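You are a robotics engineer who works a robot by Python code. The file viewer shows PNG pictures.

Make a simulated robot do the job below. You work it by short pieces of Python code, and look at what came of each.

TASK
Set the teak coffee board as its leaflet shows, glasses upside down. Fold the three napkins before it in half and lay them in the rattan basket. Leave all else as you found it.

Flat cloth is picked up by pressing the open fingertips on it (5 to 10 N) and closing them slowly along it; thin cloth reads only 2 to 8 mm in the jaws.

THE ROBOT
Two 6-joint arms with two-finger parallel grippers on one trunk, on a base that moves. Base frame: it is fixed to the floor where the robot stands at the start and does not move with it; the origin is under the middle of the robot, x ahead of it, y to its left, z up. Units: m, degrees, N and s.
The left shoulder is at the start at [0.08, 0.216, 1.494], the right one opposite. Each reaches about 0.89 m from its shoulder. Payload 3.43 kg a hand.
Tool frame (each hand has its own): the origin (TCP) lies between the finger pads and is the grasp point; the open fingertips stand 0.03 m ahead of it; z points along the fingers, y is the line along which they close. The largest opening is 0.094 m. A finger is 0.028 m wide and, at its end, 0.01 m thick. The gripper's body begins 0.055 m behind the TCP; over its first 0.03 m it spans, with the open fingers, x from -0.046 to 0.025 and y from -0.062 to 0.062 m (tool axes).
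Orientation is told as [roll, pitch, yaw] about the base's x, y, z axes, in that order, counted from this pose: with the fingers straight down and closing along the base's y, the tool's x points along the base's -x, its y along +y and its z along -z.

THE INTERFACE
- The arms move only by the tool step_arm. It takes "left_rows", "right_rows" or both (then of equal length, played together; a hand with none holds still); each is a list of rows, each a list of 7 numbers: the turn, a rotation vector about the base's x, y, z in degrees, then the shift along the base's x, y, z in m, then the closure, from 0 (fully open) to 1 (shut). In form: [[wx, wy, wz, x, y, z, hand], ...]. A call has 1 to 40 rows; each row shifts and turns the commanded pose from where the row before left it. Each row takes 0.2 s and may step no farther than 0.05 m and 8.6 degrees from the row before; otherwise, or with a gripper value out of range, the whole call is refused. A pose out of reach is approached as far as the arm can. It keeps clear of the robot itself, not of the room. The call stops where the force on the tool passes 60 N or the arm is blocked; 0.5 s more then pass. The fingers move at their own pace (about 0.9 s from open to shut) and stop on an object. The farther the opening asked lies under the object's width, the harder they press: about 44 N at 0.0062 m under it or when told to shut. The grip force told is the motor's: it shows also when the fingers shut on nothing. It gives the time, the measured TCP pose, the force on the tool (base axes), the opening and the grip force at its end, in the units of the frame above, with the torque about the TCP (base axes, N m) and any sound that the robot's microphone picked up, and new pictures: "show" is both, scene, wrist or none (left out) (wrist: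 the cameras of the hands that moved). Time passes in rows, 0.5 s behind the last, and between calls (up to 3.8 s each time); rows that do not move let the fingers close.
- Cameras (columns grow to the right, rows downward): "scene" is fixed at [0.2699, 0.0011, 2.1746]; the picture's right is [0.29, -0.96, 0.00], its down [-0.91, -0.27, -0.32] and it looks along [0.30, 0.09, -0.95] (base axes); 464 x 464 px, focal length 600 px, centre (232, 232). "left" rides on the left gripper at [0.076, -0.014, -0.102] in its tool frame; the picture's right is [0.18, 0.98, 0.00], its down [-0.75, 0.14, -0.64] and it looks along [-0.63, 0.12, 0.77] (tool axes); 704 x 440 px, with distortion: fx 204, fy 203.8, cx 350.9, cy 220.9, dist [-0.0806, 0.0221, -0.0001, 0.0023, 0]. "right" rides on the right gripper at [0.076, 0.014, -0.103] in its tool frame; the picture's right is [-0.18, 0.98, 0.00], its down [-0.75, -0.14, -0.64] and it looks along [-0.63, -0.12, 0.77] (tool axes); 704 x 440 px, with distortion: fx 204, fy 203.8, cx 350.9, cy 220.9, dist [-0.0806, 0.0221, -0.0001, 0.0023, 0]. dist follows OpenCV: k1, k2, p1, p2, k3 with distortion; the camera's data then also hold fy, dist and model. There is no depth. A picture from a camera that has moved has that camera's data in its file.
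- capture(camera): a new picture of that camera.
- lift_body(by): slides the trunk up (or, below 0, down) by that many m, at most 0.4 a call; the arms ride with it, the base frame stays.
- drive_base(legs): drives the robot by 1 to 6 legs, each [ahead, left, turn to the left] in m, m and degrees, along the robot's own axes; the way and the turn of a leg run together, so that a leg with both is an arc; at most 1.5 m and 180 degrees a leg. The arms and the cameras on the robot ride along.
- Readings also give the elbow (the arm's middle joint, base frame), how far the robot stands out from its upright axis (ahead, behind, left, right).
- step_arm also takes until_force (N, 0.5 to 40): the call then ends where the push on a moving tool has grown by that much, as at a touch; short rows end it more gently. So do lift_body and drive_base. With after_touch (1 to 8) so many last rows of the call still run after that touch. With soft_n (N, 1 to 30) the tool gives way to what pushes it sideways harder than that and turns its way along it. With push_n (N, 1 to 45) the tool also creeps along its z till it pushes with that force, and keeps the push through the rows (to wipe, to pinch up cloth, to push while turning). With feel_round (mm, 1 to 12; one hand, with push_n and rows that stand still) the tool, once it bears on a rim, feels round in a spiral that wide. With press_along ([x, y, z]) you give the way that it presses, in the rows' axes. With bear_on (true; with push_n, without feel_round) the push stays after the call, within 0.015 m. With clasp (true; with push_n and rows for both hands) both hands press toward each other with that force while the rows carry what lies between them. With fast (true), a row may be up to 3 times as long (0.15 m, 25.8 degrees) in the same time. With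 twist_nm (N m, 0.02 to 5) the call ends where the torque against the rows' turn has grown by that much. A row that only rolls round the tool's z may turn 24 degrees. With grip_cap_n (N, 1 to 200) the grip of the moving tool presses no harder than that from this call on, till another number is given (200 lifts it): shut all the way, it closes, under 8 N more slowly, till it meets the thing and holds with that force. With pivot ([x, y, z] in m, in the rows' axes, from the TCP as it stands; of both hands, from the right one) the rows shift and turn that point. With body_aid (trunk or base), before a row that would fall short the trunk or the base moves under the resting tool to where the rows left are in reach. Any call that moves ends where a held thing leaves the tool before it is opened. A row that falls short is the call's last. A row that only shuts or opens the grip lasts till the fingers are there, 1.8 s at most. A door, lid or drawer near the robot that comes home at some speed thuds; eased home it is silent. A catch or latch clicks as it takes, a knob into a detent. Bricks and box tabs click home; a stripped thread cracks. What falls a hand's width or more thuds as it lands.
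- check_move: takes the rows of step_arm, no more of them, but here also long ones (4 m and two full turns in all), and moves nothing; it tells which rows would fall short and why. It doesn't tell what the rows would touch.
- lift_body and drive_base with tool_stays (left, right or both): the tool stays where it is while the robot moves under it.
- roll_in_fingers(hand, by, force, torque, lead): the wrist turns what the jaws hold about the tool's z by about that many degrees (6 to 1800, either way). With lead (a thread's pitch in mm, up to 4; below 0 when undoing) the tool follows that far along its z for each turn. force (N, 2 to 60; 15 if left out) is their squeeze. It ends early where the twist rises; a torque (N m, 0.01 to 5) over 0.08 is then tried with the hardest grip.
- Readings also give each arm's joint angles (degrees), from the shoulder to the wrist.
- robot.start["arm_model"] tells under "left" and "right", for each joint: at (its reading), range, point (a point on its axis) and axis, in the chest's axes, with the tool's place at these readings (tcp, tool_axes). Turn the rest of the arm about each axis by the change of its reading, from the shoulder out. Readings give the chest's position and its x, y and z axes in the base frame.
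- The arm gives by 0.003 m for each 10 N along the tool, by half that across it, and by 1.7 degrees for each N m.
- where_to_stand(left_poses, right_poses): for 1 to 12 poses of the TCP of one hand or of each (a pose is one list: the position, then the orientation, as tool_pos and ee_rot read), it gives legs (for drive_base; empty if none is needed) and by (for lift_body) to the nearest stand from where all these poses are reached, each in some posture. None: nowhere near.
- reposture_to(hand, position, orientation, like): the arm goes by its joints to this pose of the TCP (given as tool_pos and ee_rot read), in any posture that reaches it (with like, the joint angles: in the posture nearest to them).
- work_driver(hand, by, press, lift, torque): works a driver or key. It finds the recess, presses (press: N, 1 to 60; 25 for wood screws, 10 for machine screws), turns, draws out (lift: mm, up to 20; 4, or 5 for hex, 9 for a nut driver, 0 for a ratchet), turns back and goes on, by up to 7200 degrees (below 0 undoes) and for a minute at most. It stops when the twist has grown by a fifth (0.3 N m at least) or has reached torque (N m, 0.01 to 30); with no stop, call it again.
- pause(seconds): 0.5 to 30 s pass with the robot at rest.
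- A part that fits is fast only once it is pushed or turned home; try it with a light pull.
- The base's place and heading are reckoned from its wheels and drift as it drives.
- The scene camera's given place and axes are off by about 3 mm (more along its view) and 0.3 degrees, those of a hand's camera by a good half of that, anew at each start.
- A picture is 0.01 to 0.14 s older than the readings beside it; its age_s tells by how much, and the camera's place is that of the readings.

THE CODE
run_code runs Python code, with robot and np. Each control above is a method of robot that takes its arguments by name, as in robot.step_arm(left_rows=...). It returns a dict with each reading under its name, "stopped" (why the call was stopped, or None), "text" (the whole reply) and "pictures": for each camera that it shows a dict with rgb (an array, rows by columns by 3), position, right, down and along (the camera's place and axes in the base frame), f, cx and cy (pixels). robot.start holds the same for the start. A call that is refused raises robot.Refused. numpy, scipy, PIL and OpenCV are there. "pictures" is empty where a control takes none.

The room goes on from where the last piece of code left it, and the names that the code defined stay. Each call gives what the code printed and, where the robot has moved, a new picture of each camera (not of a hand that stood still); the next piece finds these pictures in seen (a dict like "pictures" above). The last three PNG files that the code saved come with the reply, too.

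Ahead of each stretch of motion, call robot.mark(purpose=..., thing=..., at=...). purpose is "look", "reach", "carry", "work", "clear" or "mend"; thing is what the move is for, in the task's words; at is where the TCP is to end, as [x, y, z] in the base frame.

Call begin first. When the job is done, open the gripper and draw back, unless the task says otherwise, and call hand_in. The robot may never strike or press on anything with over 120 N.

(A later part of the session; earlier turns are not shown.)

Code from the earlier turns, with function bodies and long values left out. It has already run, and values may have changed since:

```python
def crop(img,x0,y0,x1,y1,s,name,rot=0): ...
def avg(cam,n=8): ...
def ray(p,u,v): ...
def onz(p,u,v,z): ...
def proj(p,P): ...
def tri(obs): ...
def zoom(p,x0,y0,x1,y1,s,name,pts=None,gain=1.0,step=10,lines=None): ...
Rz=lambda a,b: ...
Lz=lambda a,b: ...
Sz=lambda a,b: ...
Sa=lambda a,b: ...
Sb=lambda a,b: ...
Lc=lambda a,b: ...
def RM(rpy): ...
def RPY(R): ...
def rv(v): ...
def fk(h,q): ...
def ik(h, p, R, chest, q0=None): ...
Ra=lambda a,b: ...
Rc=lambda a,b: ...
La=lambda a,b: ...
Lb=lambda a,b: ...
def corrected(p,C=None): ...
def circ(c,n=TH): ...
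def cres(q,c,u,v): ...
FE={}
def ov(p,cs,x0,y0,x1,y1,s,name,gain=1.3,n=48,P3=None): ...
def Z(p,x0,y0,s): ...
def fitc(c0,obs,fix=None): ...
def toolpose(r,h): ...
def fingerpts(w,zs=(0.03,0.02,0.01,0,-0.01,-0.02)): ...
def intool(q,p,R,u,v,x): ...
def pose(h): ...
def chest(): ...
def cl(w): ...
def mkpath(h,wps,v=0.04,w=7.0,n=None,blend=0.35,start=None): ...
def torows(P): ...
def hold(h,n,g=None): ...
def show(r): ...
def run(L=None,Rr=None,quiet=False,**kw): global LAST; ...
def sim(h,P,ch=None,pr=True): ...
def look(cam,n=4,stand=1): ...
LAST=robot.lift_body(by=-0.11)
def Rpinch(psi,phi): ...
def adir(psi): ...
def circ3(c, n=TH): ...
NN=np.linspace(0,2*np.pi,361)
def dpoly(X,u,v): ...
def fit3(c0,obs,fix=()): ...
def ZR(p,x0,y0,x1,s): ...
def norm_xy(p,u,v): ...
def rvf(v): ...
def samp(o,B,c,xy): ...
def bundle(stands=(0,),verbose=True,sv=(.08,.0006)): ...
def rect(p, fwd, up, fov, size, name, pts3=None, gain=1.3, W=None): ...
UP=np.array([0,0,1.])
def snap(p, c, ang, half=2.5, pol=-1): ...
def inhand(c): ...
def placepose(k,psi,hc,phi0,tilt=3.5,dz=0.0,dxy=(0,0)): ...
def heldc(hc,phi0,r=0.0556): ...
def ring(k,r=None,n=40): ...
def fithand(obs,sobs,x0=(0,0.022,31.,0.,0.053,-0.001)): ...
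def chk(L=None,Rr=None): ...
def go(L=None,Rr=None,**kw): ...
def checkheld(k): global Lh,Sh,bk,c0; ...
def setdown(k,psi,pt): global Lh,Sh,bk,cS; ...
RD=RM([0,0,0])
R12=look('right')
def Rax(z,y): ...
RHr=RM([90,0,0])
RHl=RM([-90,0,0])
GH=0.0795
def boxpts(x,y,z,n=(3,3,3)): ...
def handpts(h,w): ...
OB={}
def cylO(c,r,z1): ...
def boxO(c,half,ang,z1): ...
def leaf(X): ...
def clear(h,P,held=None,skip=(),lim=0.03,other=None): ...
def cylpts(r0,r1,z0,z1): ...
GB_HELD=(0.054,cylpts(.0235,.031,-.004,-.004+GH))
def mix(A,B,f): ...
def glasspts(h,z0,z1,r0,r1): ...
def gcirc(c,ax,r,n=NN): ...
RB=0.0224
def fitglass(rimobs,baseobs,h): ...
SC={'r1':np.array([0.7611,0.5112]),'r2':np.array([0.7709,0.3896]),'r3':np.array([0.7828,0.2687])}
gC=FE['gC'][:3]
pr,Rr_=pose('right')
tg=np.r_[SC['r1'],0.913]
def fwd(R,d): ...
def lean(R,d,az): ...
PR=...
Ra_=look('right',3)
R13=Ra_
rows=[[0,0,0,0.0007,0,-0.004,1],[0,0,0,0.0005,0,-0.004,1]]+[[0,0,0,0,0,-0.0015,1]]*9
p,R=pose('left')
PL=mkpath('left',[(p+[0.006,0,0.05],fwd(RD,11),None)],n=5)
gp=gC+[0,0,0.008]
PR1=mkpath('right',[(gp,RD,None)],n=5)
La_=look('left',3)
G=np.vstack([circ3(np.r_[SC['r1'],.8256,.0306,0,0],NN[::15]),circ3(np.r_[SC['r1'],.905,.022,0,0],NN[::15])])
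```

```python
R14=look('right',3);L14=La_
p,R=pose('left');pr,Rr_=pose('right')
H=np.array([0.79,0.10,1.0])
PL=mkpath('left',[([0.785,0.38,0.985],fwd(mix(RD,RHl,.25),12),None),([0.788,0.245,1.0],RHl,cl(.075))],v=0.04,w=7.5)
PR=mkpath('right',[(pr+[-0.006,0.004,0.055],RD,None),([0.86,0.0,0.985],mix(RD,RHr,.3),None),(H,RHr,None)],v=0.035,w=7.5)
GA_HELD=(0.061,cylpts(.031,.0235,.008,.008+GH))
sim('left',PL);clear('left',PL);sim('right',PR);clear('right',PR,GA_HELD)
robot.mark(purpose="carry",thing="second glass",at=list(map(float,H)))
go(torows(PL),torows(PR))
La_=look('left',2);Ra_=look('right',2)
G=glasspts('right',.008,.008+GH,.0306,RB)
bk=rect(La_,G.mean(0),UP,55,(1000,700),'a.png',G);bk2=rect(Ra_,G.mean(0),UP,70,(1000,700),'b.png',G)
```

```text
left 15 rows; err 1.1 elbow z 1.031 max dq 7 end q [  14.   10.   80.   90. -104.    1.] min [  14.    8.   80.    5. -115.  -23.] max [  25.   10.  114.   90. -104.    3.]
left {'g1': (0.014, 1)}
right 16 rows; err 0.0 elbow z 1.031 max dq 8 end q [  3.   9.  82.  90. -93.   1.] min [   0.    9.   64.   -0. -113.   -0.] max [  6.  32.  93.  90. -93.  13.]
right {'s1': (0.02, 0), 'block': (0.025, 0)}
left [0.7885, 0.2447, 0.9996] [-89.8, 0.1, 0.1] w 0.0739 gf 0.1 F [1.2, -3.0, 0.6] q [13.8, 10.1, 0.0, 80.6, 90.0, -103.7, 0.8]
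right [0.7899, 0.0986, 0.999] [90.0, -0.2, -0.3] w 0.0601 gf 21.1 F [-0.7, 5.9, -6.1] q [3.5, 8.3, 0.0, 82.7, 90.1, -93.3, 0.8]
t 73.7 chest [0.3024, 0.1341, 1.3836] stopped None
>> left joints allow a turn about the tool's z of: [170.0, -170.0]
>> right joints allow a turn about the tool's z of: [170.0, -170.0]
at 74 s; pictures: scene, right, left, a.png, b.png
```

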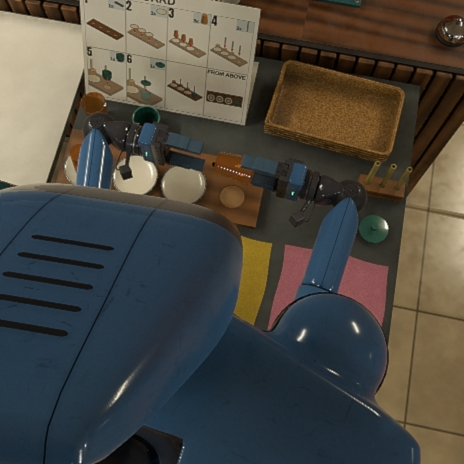

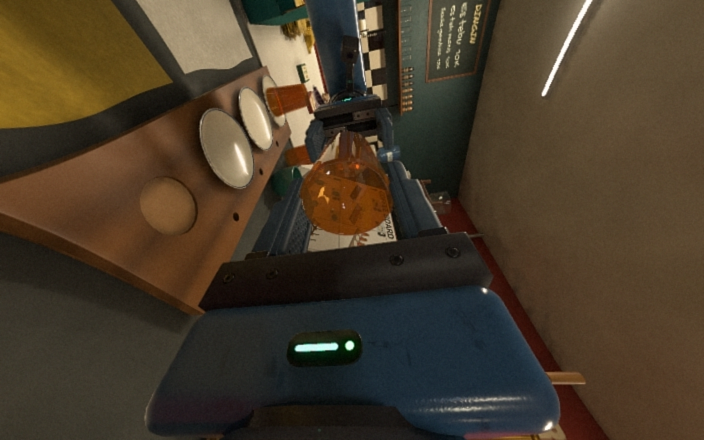

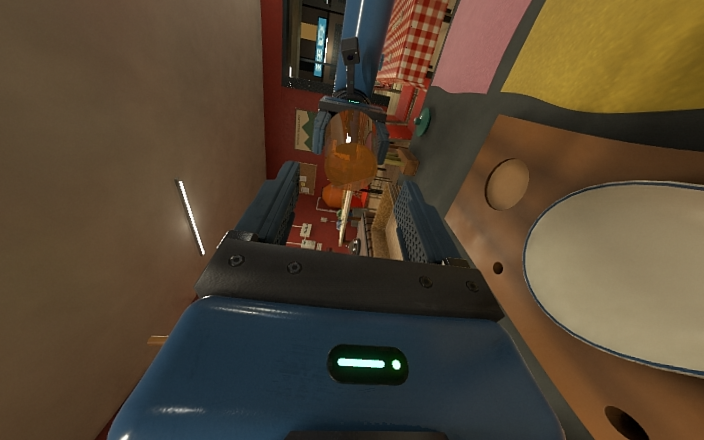

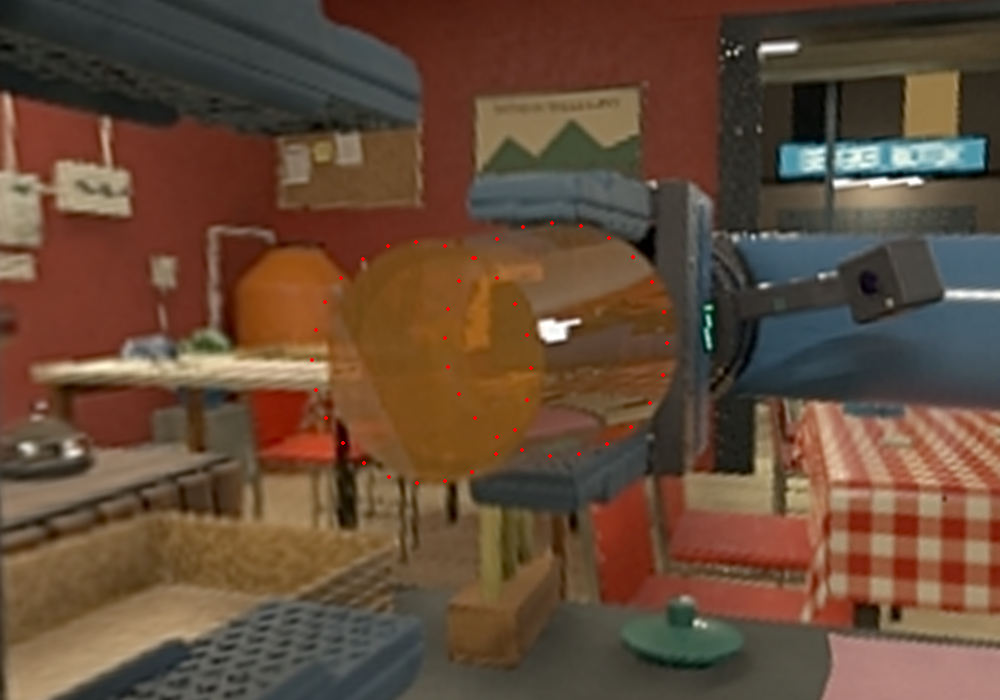

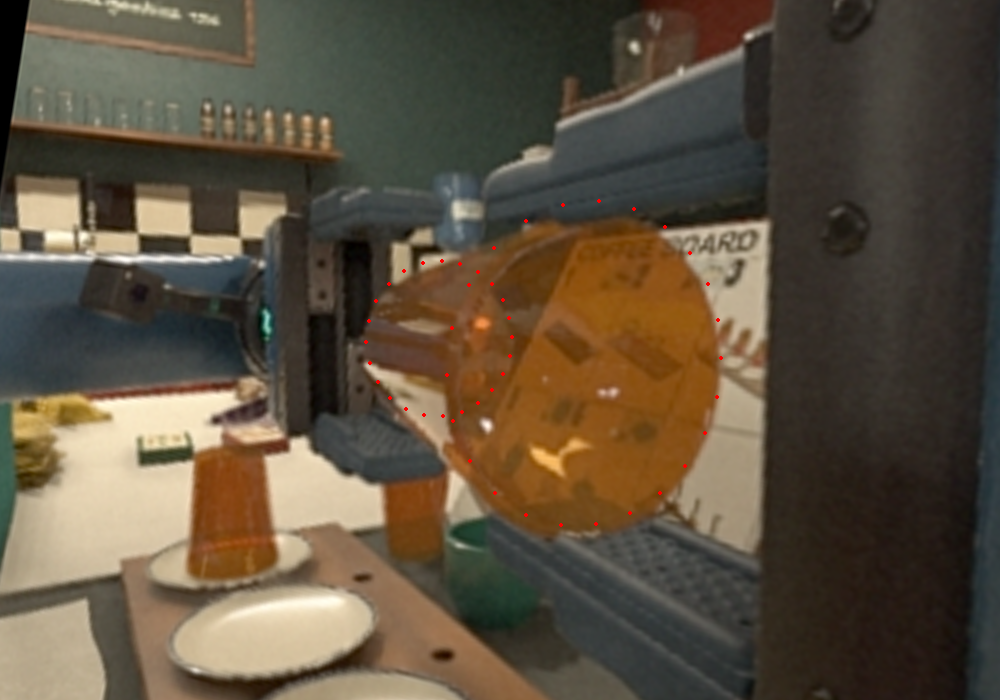

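```python
ax=np.array([-0.015,1,0.008]);ax/=np.linalg.norm(ax)
base=np.array([0.788,0.1852,0.9993])
Rg=Rax(-ax,[0,0,-1]);gl=base-ax*0.003
robot.mark(purpose="reach",thing="second glass (its base, to turn it over)",at=list(map(float,gl)))
PL=mkpath('left',[(gl,Rg,None)],v=0.025,blend=.2)
go(torows(PL)+hold('left',1,1),grip_cap_n=20,quiet=True);print(LAST['left_width'])
assert 0.04<LAST['left_width']<0.06
robot.mark(purpose="clear",thing="second glass",at=list(map(float,H-[0,0.04,0])))
go(None,hold('right',1,cl(.078)),quiet=True)
p,R=pose('left');pr,Rr_=pose('right')
tg=np.r_[SC['r2']+[0.0008,0],0.914]
PL=mkpath('left',[(p+[0,0.045,0],mix(R,RD,.03),None),([0.785,0.30,0.965],fwd(mix(R,RD,.74),10),None),(np.r_[SC['r2']+[0.0,-0.015],0.928],lean(RD,7,5),None),(tg,RD,None)],v=0.04,w=7.5)
PR=mkpath('right',[(pr+[0,-0.03,0],Rr_,cl(.075))],n=4)
sim('left',PL);clear('left',PL,GB_HELD)
robot.mark(purpose="carry",thing="second glass",at=list(map(float,tg-[0,0,.008])))
go(torows(PL),torows(PR))
La_=look('left',3)
G=glasspts('left',-.001,-.001+GH,.022,.0306)
bk=rect(La_,np.r_[SC['r2'],0.85],[1,0,0],70,(1000,900),'a.png',np.vstack([G,circ3(np.r_[SC['r2'],.8287,.0553,0,0],NN[::10])]))
```

```text
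0.0508
left 16 rows; err 0.0 elbow z 1.026 max dq 8 end q [   6.    8.  105.   -0. -113.   -6.] min [   4.    5.   83.   -0. -113.   -6.] max [ 13.   9. 113.  90. -95.   6.]
left {'board': (0.023, 16), 'sr2': (0.009, 16), 'sr3': (0.029, 14)}
left [0.7713, 0.3901, 0.9134] [0.1, -0.4, 0.2] w 0.0508 gf 21.8 F [0.2, -0.2, 1.3] q [5.9, 7.3, 0.0, 105.7, 0.0, -112.6, -5.7]
right [0.7899, 0.0694, 0.9991] [90.0, -0.2, -0.2] w 0.0752 gf 0.0 F [-0.4, 8.5, -4.8] q [7.6, 8.7, 0.0, 82.3, 90.1, -97.4, 0.8]
t 81.4 chest [0.303, 0.1343, 1.3836] stopped None
>> left joints allow a turn about the tool's z of: [160.0, -170.0]
>> right joints allow a turn about the tool's z of: [170.0, -170.0]
at 81 s; pictures: scene, right, left, a.png
```

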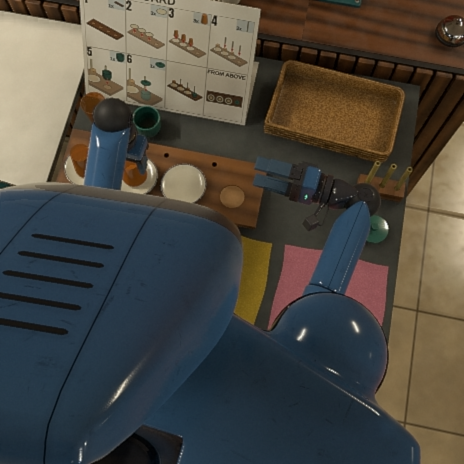

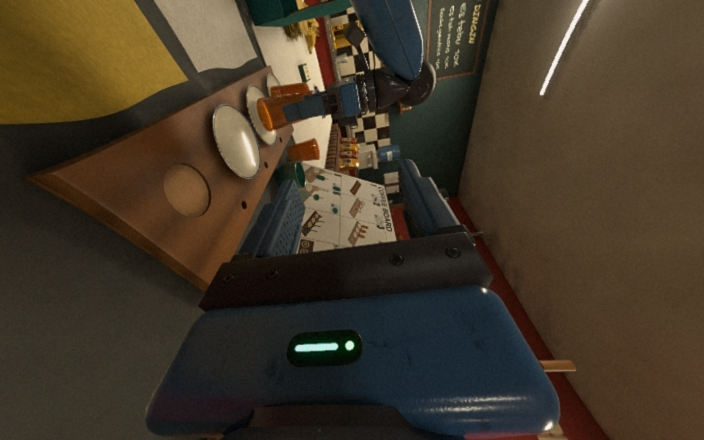

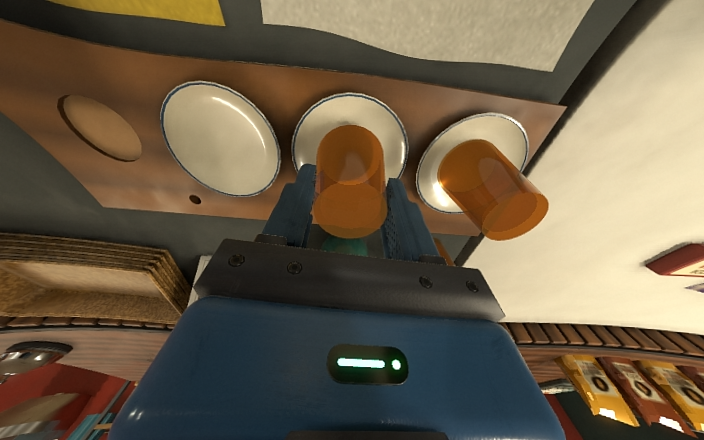

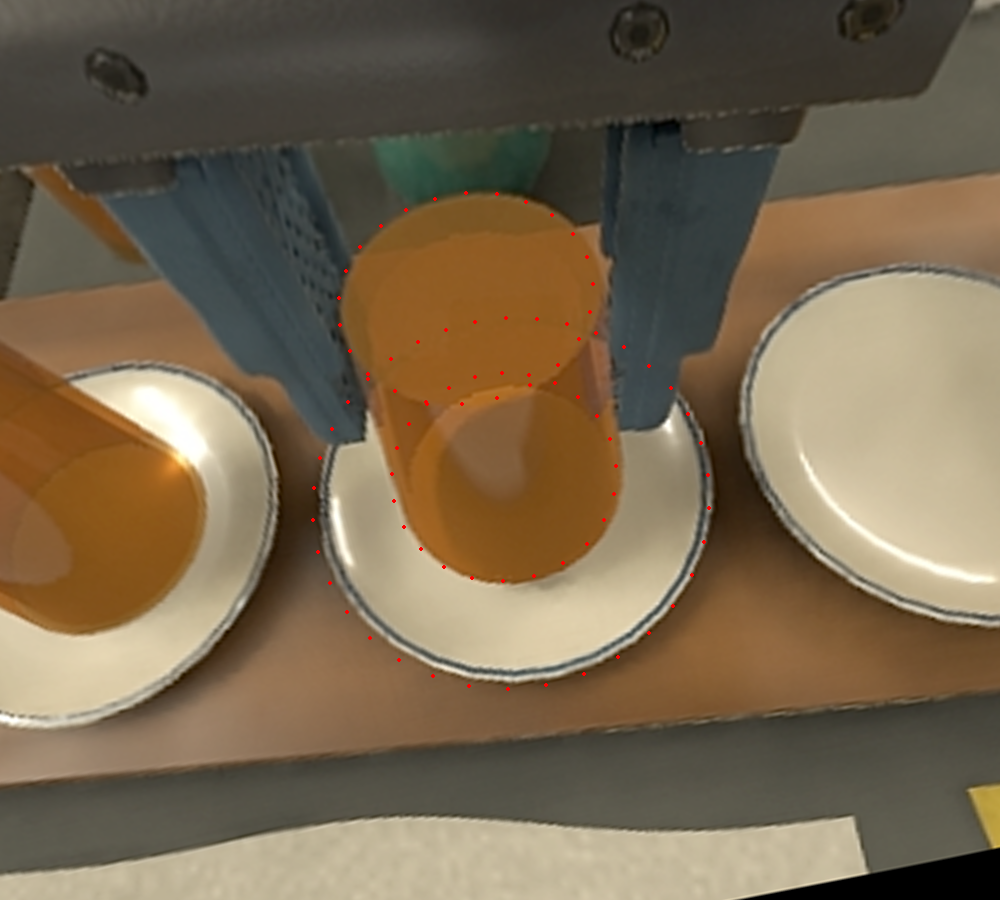

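```python
L15=La_
go([[0,0,0,0.0007,-0.0004,-0.003,1],[0,0,0,0.0005,-0.0003,-0.002,1]]+[[0,0,0,0,0,-0.0015,1]]*8,until_force=5)
robot.mark(purpose="clear",thing="second glass",at=[0.78,0.39,0.955])
go(hold('left',1,cl(.08)),quiet=True)
OB['g2']=cylO(SC['r2'],.027,.908)
gA=FE['gA'][:3];p,R=pose('left')
PL=mkpath('left',[(p+[0.012,0,0.06],fwd(RD,11),None),(gA+[-0.02,-0.02,0.085],fwd(RD,3),None),(gA+[0,0,0.05],RD,None)],v=0.03,blend=.25)
sim('left',PL);clear('left',PL+[(gA+[0,0,.003],RD,cl(.08))])
robot.mark(purpose="reach",thing="third glass",at=list(map(float,gA+[0,0,.003])))
go(torows(PL))
La_=look('left',3)
bk=rect(La_,gA,[1,0,0],90,(1200,900),'a.png',np.vstack([circ3(np.r_[gA,.0306,0,0],NN[::15]),ring('h1',.007,12),ring('bowl')]))
```

```text
left [0.7726, 0.3889, 0.9036] [0.1, -0.4, 0.2] w 0.0508 gf 21.6 F [-0.3, 0.5, 1.7] q [5.7, 7.1, 0.0, 104.1, 0.0, -110.8, -5.5]
right [0.7895, 0.0692, 0.9993] [90.0, -0.2, -0.2] w 0.0752 gf 0.0 F [0.7, 8.8, -4.2] q [7.6, 8.7, 0.0, 82.3, 90.1, -97.4, 0.8]
t 83.8 chest [0.3024, 0.134, 1.3835] stopped stopped in row 9 (left hand): the force on the tool changed by as much as was asked; the commanded pose now lies on the row's line, as far along as the tool got
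>> left joints allow a turn about the tool's z of: [160.0, -170.0]
>> stopped in row 9 (left hand): the force on the tool changed by as much as was asked; the commanded pose now lies on the row's line, as far along as the tool got
left 11 rows; err 0.0 elbow z 1.028 max dq 8 end q [  20.   35.   66.   -0. -101.  -20.] min [   6.    6.   66.   -0. -112.  -20.] max [  20.   35.  113.    2. -101.   -6.]
left {'gA': (0.011, 12), 'g2': (0.012, 2)}
left [0.907, 0.5383, 0.9258] [-0.2, 0.3, -0.1] w 0.0799 gf 0.1 F [-0.4, -0.1, 0.2] q [19.8, 35.3, 0.0, 65.2, 0.1, -100.9, -19.8]
right [0.7896, 0.0693, 0.9992] [90.0, -0.2, -0.2] w 0.0752 gf 0.0 F [-0.5, 9.0, -4.4] q [7.6, 8.7, 0.0, 82.3, 90.1, -97.4, 0.8]
t 87.2 chest [0.3026, 0.1341, 1.3836] stopped None
>> left joints allow a turn about the tool's z of: [150.0, -190.0]
at 87 s; pictures: scene, left, a.png
```

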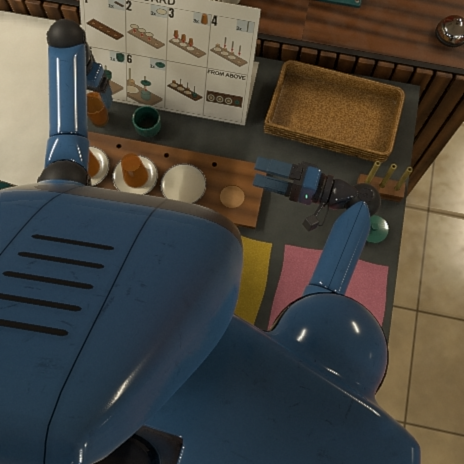

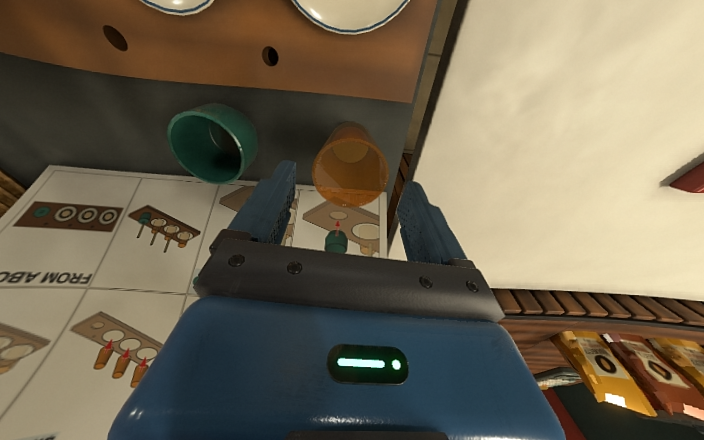

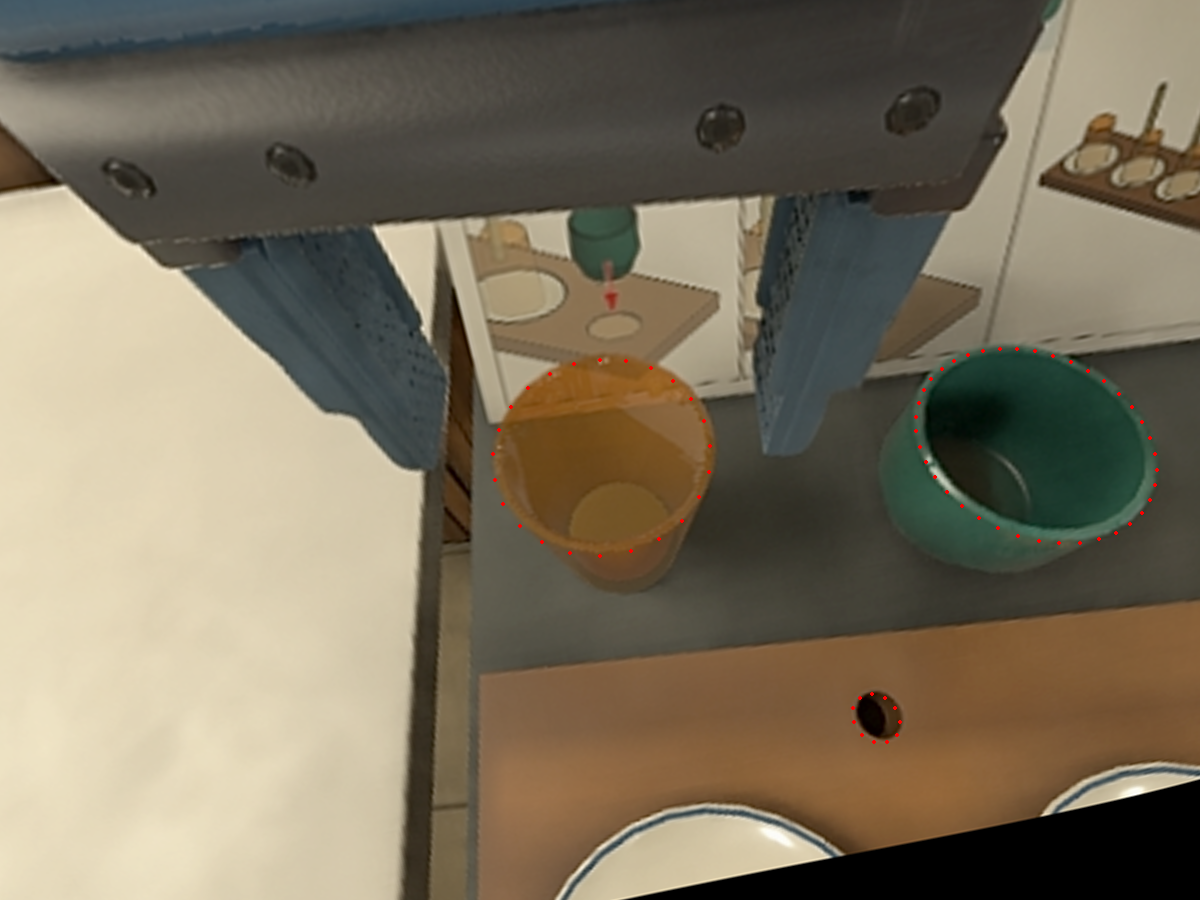

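```python
L16=La_
gp=gA+[0.001,-0.0004,0.006];del OB['gA']
go(torows(mkpath('left',[(gp,RD,None)],n=5))+hold('left',1,1),grip_cap_n=20,quiet=True);print(LAST['left_width'],pose('left')[0])
assert 0.05<LAST['left_width']<0.068
H2=np.array([0.79,0.207,1.0])
GA_HELD=(0.061,cylpts(.031,.0235,.006,.006+GH))
PL=mkpath('left',[(gp+[-0.004,-0.004,0.085],RD,None),([0.875,0.38,1.01],fwd(mix(RD,RHl,.35),4),None),(H2,RHl,None)],v=0.04,w=7.5)
sim('left',PL);clear('left',PL,GA_HELD)
robot.mark(purpose="carry",thing="third glass",at=list(map(float,H2)))
go(torows(PL))
La_=look('left',2);Ra_=look('right',2)
G=glasspts('left',.006,.006+GH,.0306,RB)
bk=rect(La_,G.mean(0),UP,70,(1000,700),'a.png',G);bk2=rect(Ra_,G.mean(0),UP,55,(1000,700),'b.png',G)
```

```text
0.0617 [0.908  0.5377 0.8824]
left 16 rows; err 9.3 elbow z 1.032 max dq 8 end q [  9.   9.  82.  90. -99.   1.] min [   9.    9.   57.    0. -115.  -20.] max [ 20.  35.  89.  90. -93.   6.]
left {}
Traceback (most recent call last):
  File "code53", line 11, in <module>
    go(torows(PL))
    ~~^^^^^^^^^^^^
  File "code29", line 13, in go
    def go(L=None,Rr=None,**kw): chk(L,Rr);return run(L,Rr,**kw)
                                 ~~~^^^^^^
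  File "code29", line 12, in chk
    if t.strip()!='every row is in reach': raise RuntimeError(t)
                                           ^^^^^^^^^^^^^^^^^^^^^
RuntimeError: left hand would fall short: row 6, 7, 8 (row 6: joint 5 at its end (1 is at the shoulder); short by 0.029 m and 6.0 degrees; another posture of the arm reaches the last pose; with body_aid the robot looks for a place from which the rows are in reach)
at 90 s; pictures: scene, left
```

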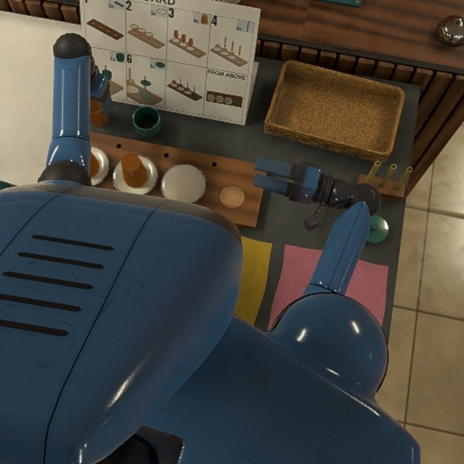

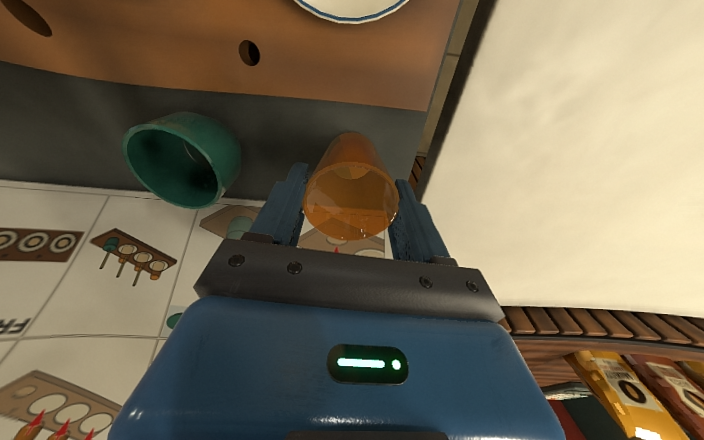

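```python
PL=mkpath('left',[(gp+[-0.004,-0.004,0.085],fwd(RD,3),None),([0.875,0.37,0.995],fwd(mix(RD,RHl,.33),14),None),(H2,RHl,None)],v=0.04,w=7.5)
sim('left',PL);clear('left',PL,GA_HELD,lim=.04)
robot.mark(purpose="carry",thing="third glass",at=list(map(float,H2)))
go(torows(PL))
La_=look('left',2);Ra_=look('right',2)
G=glasspts('left',.006,.006+GH,.0306,RB)
bk=rect(La_,G.mean(0),UP,70,(1000,700),'a.png',G);bk2=rect(Ra_,G.mean(0),UP,55,(1000,700),'b.png',G)
```

```text
left 17 rows; err 0.0 elbow z 1.032 max dq 8 end q [  9.   9.  82.  90. -99.   1.] min [   9.    9.   57.    0. -110.  -20.] max [ 20.  35.  95.  90. -93.   3.]
left {'board': (0.037, 2)}
left [0.7899, 0.2067, 1.0002] [-89.8, 0.2, 0.2] w 0.0607 gf 21.3 F [0.3, -2.5, 0.4] q [8.6, 9.0, 0.0, 82.2, 90.0, -98.4, 1.4]
right [0.7896, 0.0693, 0.9993] [90.0, -0.2, -0.2] w 0.0752 gf 0.0 F [-0.2, 9.0, -4.5] q [7.6, 8.7, 0.0, 82.3, 90.1, -97.4, 0.8]
t 93.9 chest [0.3026, 0.134, 1.3836] stopped None
>> left joints allow a turn about the tool's z of: [170.0, -170.0]
at 94 s; pictures: scene, left, a.png, b.png
```

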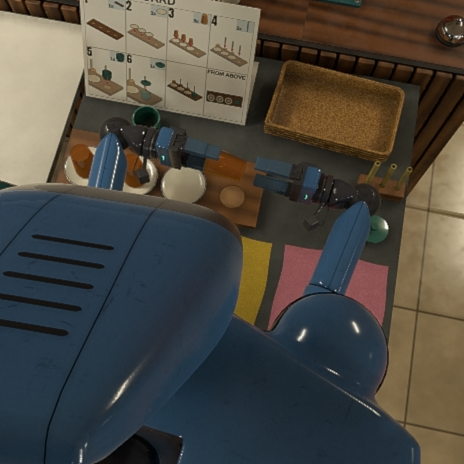

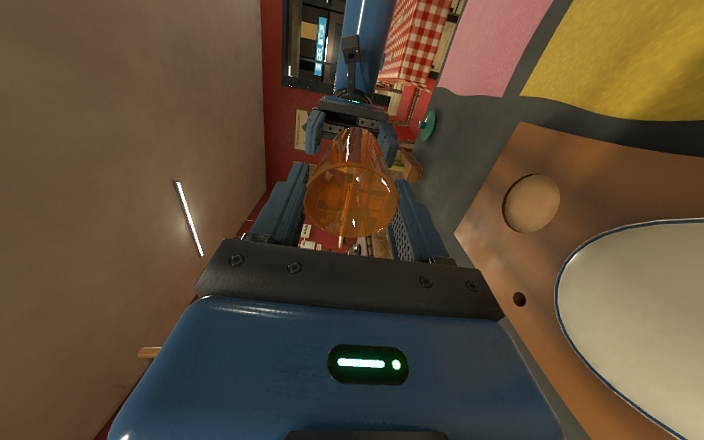

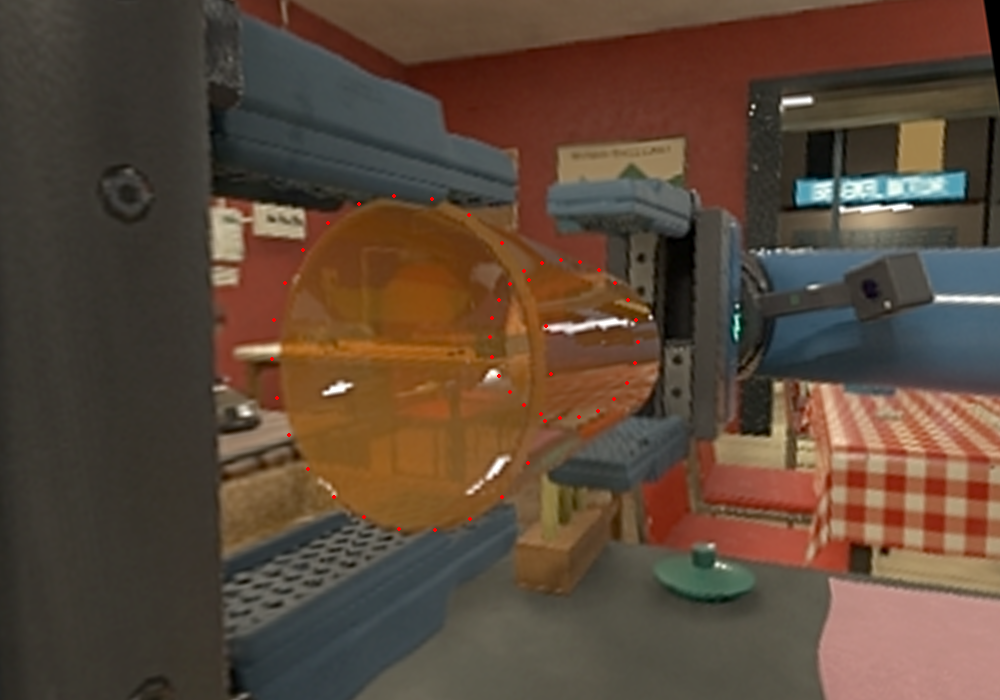

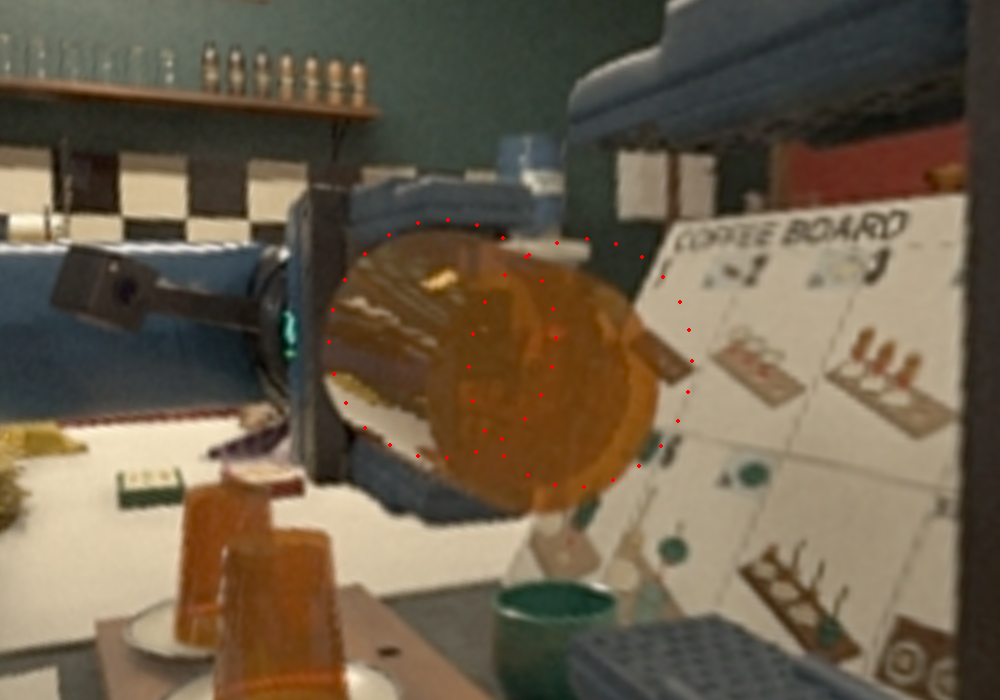

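```python
rimo=[bk(*x) for x in[(400,198),(320,235),(283,340),(305,455),(420,531),(505,490),(545,380),(510,250)]]
baso=[bk2(*x) for x in[(545,264),(620,295),(660,390),(625,480),(545,513),(460,475),(428,390),(465,298)]]+[bk(*x) for x in[(657,335),(630,290),(640,395)]]
gc,gax=fitglass(rimo,baso,'left');print(gc,gax,gc+gax*GH)
G=np.vstack([gcirc(gc,gax,.0306,NN[::15]),gcirc(gc+gax*GH,gax,RB,NN[::15])])
bk=rect(La_,G.mean(0),UP,70,(1000,700),'a.png',G);bk2=rect(Ra_,G.mean(0),UP,55,(1000,700),'b.png',G)
```

```text
[ 0.0005 -0.0004  0.0053 -3.3072  4.3883  0.0222] [ 0.9 -0.8  0.7  0.7  0.7 -0.2  0.2 -0.1 -0.  -1.2 -0.4  1.3  1.   0.1  0.2  0.7 -0.3 -0.6  2.6  1.6 -0.2]
[0.7894 0.2014 1.0006] [-0.0732 -0.9955 -0.0608] [0.7836 0.1223 0.9957]
at 94 s; pictures: a.png, b.png
```

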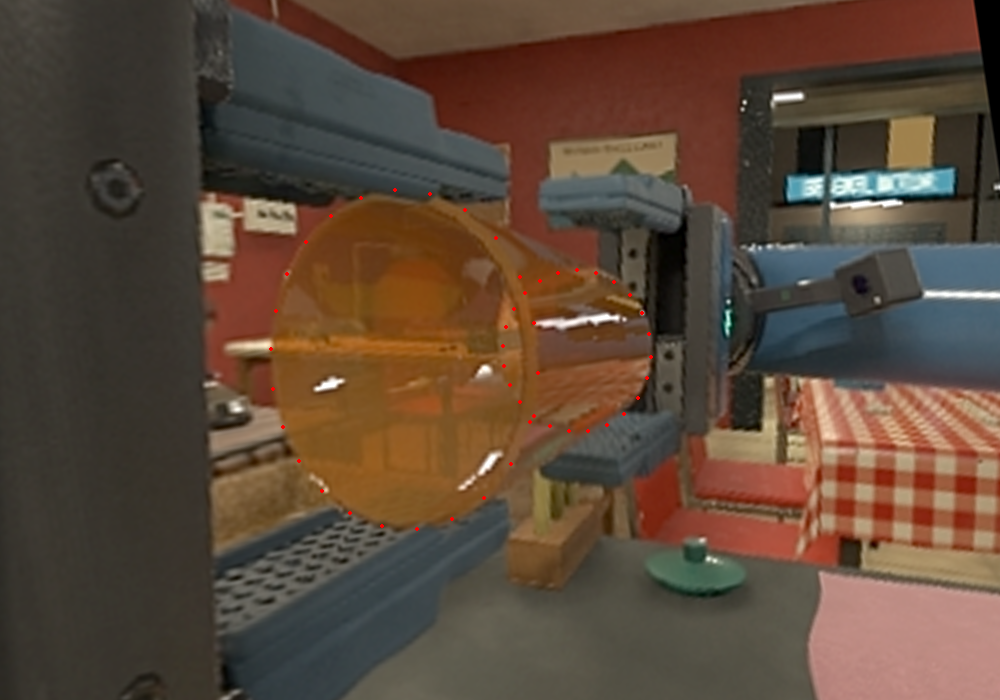

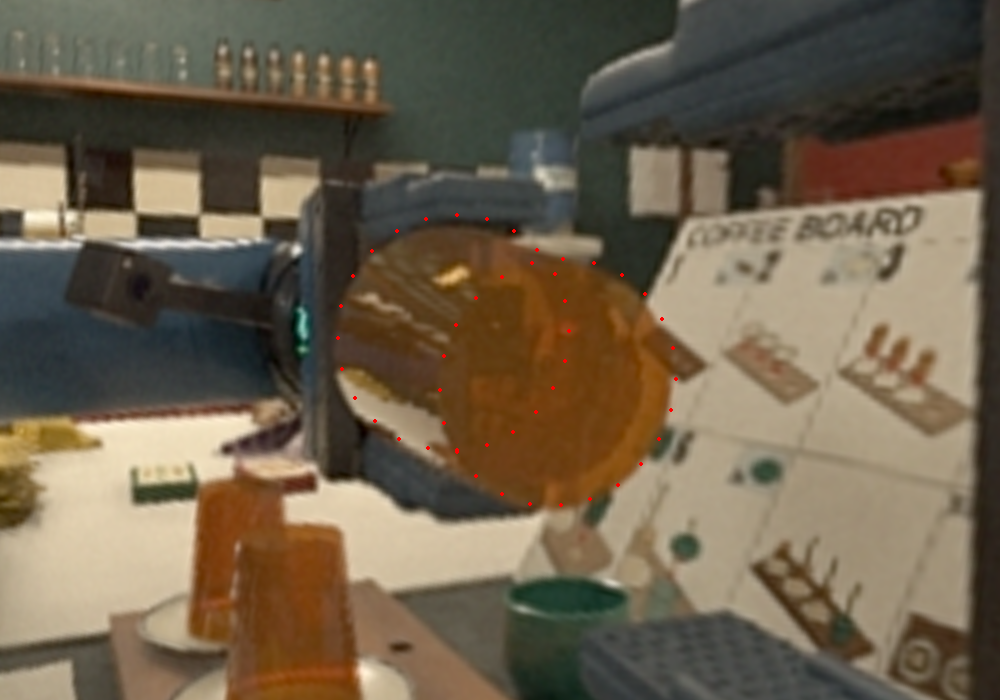

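```python
ax=np.array([-0.073,-1,-0.03]);ax/=np.linalg.norm(ax)
base=np.array([0.7836,0.1223,0.9978])
Rg=Rax(-ax,[0,0,1]);gr=base-ax*0.002
robot.mark(purpose="reach",thing="third glass (its base, to turn it over)",at=list(map(float,gr)))
PR=mkpath('right',[(gr+ax*0.035,Rg,None),(gr,Rg,None)],v=0.022,blend=.2)
go(None,torows(PR)+hold('right',1,1),grip_cap_n=20,quiet=True);print(LAST['right_width'])
assert 0.04<LAST['right_width']<0.06
robot.mark(purpose="clear",thing="third glass",at=[0.85,0.63,0.98])
go(hold('left',1,cl(.082)))
def mutual(PL,PR,hl=None,hr=None):
    from scipy.spatial.distance import cdist
    n=max(len(PL),len(PR));out=[];ql=np.array(LAST['left_joint angles']);qr=np.array(LAST['right_joint angles'])
    for i in range(n):
        S=[]
        for h,P,hd in(('left',PL,hl),('right',PR,hr)):
            p,R,g=P[min(i,len(P)-1)];X=handpts(h,.094*(1-g) if hd is None else hd[0])
            if hd is not None: X=np.vstack([X,hd[1]])
            S.append(X@R.T+p)
        out.append(cdist(*S).min())
    print('mutual',np.round(out,3))
p,R=pose('left');pr,Rr_=pose('right')
WL=np.array([0.85,0.63,0.98]);RWL=lean(RD,8,30)
PL=mkpath('left',[(p+[0,0.06,0],R,None),([0.82,0.42,1.0],fwd(mix(R,RD,.6),16),None),(WL,RWL,cl(.085))],v=0.042,w=7.5)
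tg=np.r_[SC['r3']+[0.0005,0],0.914]
PR=mkpath('right',[(pr+[0,0.0,0],mix(Rr_,RD,.04),None),([0.79,0.17,0.985],fwd(mix(Rr_,RD,.6),6),None),(np.r_[SC['r3']+[0.0,-0.02],0.94],lean(RD,3,40),None),(tg,RD,None)],v=0.03,w=7)
PR=[PR[0]]*2+PR
sim('left',PL);clear('left',PL);sim('right',PR);clear('right',PR,GB_HELD);mutual(PL,PR,None,GB_HELD);chk(torows(PL),torows(PR))
```

```text
0.0508
left [0.7893, 0.2068, 0.9996] [-89.7, 0.2, 0.3] w 0.0818 gf 0.1 F [1.3, -3.7, 1.2] q [8.7, 8.8, 0.0, 82.4, 89.9, -98.4, 1.4]
right [0.7841, 0.1242, 0.9975] [91.8, 0.2, -4.1] w 0.0508 gf 16.2 F [1.5, 9.0, -4.4] q [-0.2, 5.1, 0.0, 85.4, 91.8, -85.7, 0.4]
t 97.9 chest [0.3026, 0.1341, 1.3836] stopped None
>> left joints allow a turn about the tool's z of: [170.0, -170.0]
left 16 rows; err 2.6 elbow z 1.031 max dq 8 end q [  31.   30.   84.    0. -106.  -31.] min [   9.    9.   81.    0. -115.  -31.] max [ 31.  30. 100.  90. -98.   1.]
left {}
right 18 rows; err 0.0 elbow z 1.026 max dq 7 end q [ -41.   30.   72.    0. -102.   41.] min [ -41.    5.   72.   -0. -105.    0.] max [ -0.  30. 106.  92. -86.  41.]
right {'board': (0.023, 18), 'sr3': (0.009, 18)}
mutual [0.015 0.016 0.023 0.045 0.056 0.066 0.076 0.087 0.101 0.117 0.141 0.172 0.205 0.238 0.269 0.284 0.278 0.26  0.252]
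at 98 s; pictures: scene, right, left
```

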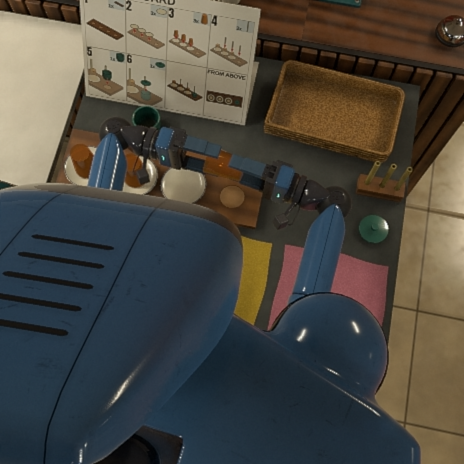

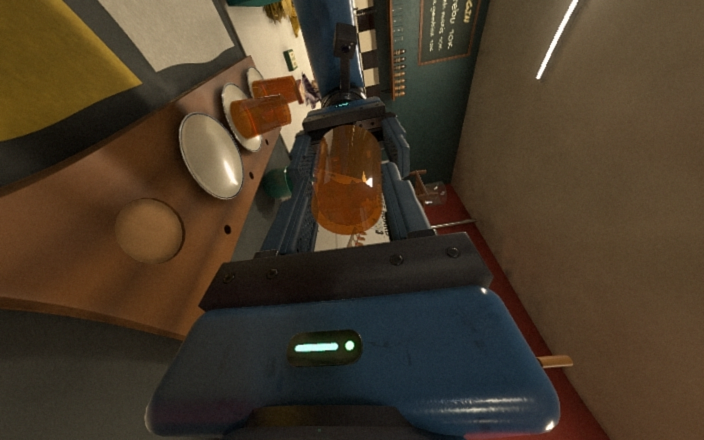

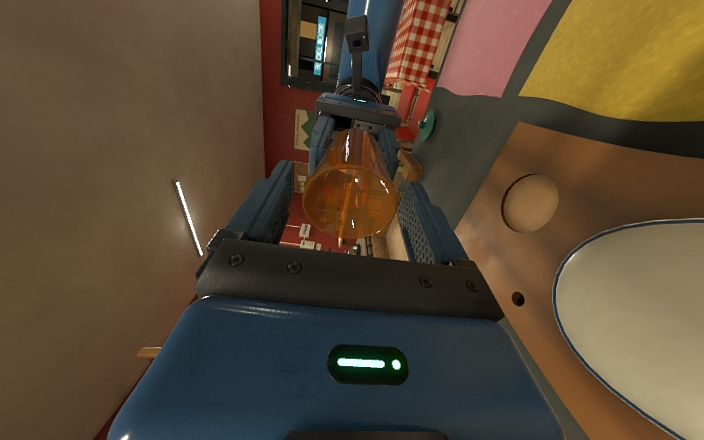

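```python
robot.mark(purpose="carry",thing="third glass",at=list(map(float,tg-[0,0,.008])))
go(torows(PL),torows(PR))
Ra_=look('right',3);L17=look('left',3)
G=glasspts('right',-.001,-.001+GH,.022,.0306)
bk=rect(Ra_,np.r_[SC['r3'],0.85],[1,0,0],70,(1000,900),'a.png',np.vstack([G,circ3(np.r_[SC['r3'],.8287,.0553,0,0],NN[::10]),ring('h3',.007,12),ring('h2',.007,12)]))
bk2=rect(L17,[0.8,0.38,0.85],UP,60,(1200,800),'b.png',np.vstack([G,ring('h1',.007,12),ring('h2',.007,12),ring('h3',.007,12)]))
```

```text
left [0.8504, 0.6304, 0.9808] [3.7, -6.6, -0.4] w 0.0848 gf 0.0 F [0.1, 0.3, 0.2] q [31.0, 30.1, 0.0, 84.0, 0.2, -106.5, -31.1]
right [0.7829, 0.2688, 0.9142] [-0.2, -0.3, 0.2] w 0.0508 gf 20.7 F [0.4, -0.1, -1.3] q [-41.3, 30.0, 0.0, 72.2, -0.4, -102.1, 41.0]
t 102.0 chest [0.3026, 0.1341, 1.3836] stopped None
>> left joints allow a turn about the tool's z of: [140.0, -200.0]
>> right joints allow a turn about the tool's z of: [130.0, -210.0]
at 102 s; pictures: scene, right, left, a.png, b.png
```

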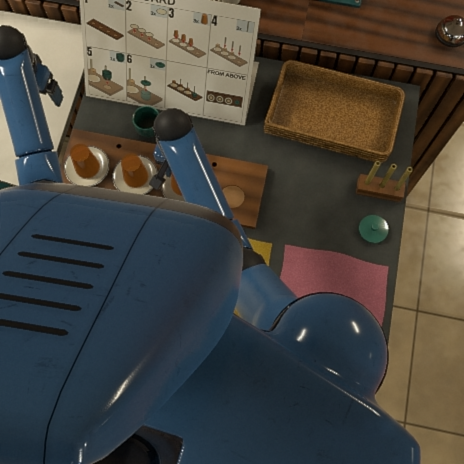

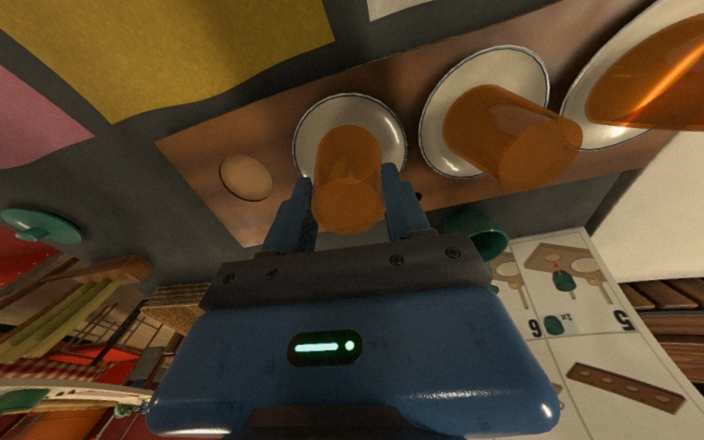

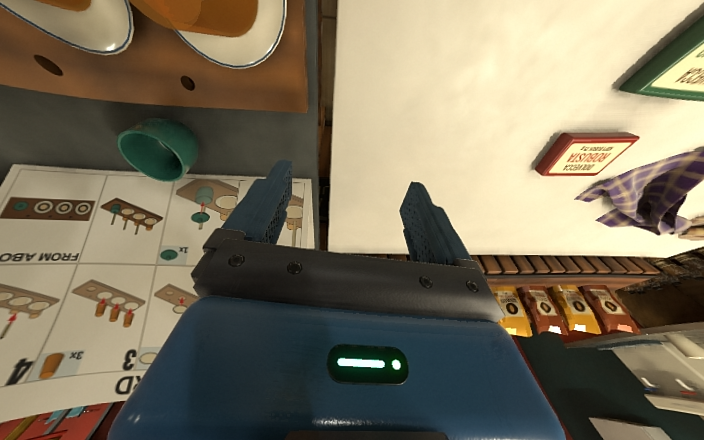

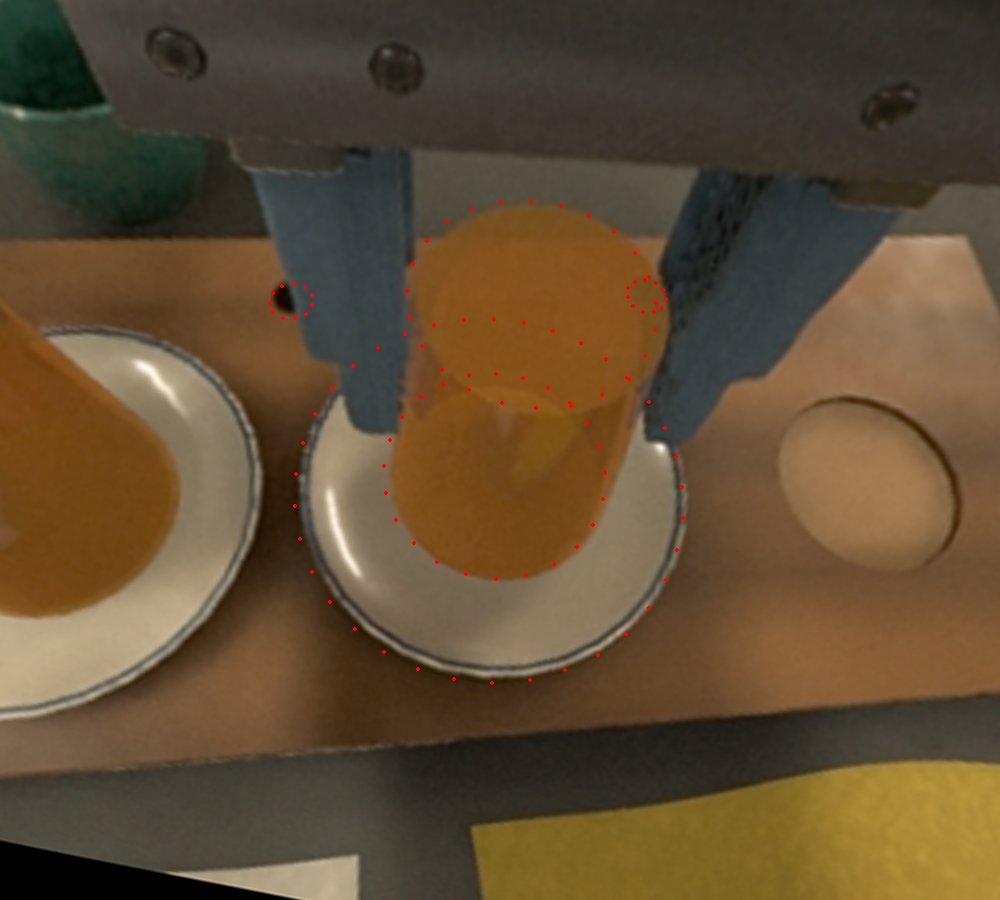

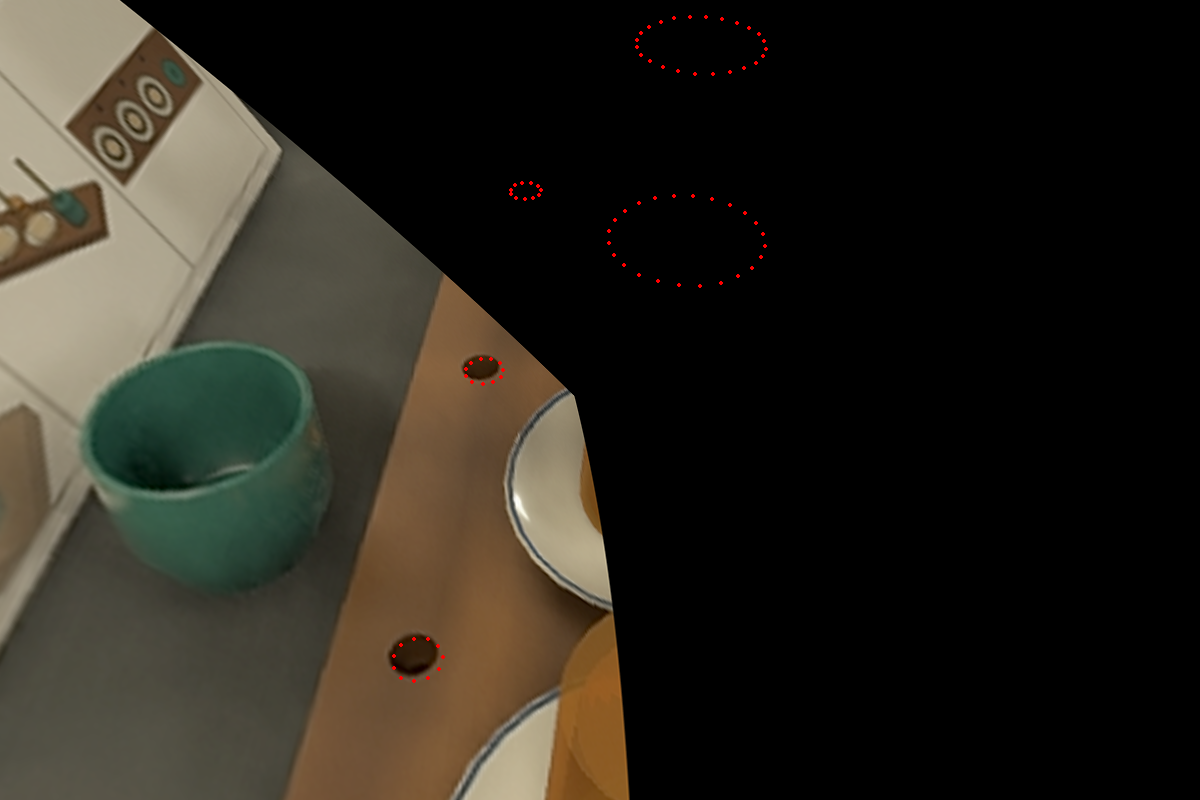

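```python
R17=Ra_
go(None,[[0,0,0,0.0007,0.0005,-0.003,1],[0,0,0,0.0005,0.0005,-0.002,1]]+[[0,0,0,0,0,-0.0015,1]]*8,until_force=5)
robot.mark(purpose="clear",thing="third glass",at=[0.79,0.26,0.96])
go(None,hold('right',1,cl(.075)),quiet=True)
OB['g3']=cylO(SC['r3'],.027,.908)
S_=[np.r_[FE[k],.0058] for k in('s1','s2','s3','s1b','s2b','s3b')]
ov(R13,S_,130,115,320,265,7,'a.png',n=12);ov(R14,S_,60,130,310,320,5.5,'b.png',n=12);ov(R12,S_,40,150,240,295,7,'c.png',n=12)
```

```text
left [0.8503, 0.6304, 0.9806] [3.7, -6.6, -0.4] w 0.0848 gf 0.2 F [0.0, 0.3, 0.4] q [31.0, 30.1, 0.0, 84.0, 0.3, -106.5, -31.1]
right [0.784, 0.2697, 0.9049] [-0.3, -0.2, 0.2] w 0.0508 gf 21.2 F [-1.6, -0.3, -2.2] q [-41.3, 30.2, 0.0, 70.2, -0.4, -100.5, 41.1]
t 104.1 chest [0.3024, 0.1343, 1.3835] stopped stopped in row 8 (right hand): the force on the tool changed by as much as was asked; the commanded pose now lies on the row's line, as far along as the tool got
>> right joints allow a turn about the tool's z of: [130.0, -210.0]
>> stopped in row 8 (right hand): the force on the tool changed by as much as was asked; the commanded pose now lies on the row's line, as far along as the tool got
at 105 s; pictures: scene, right, a.png, b.png, c.png
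```

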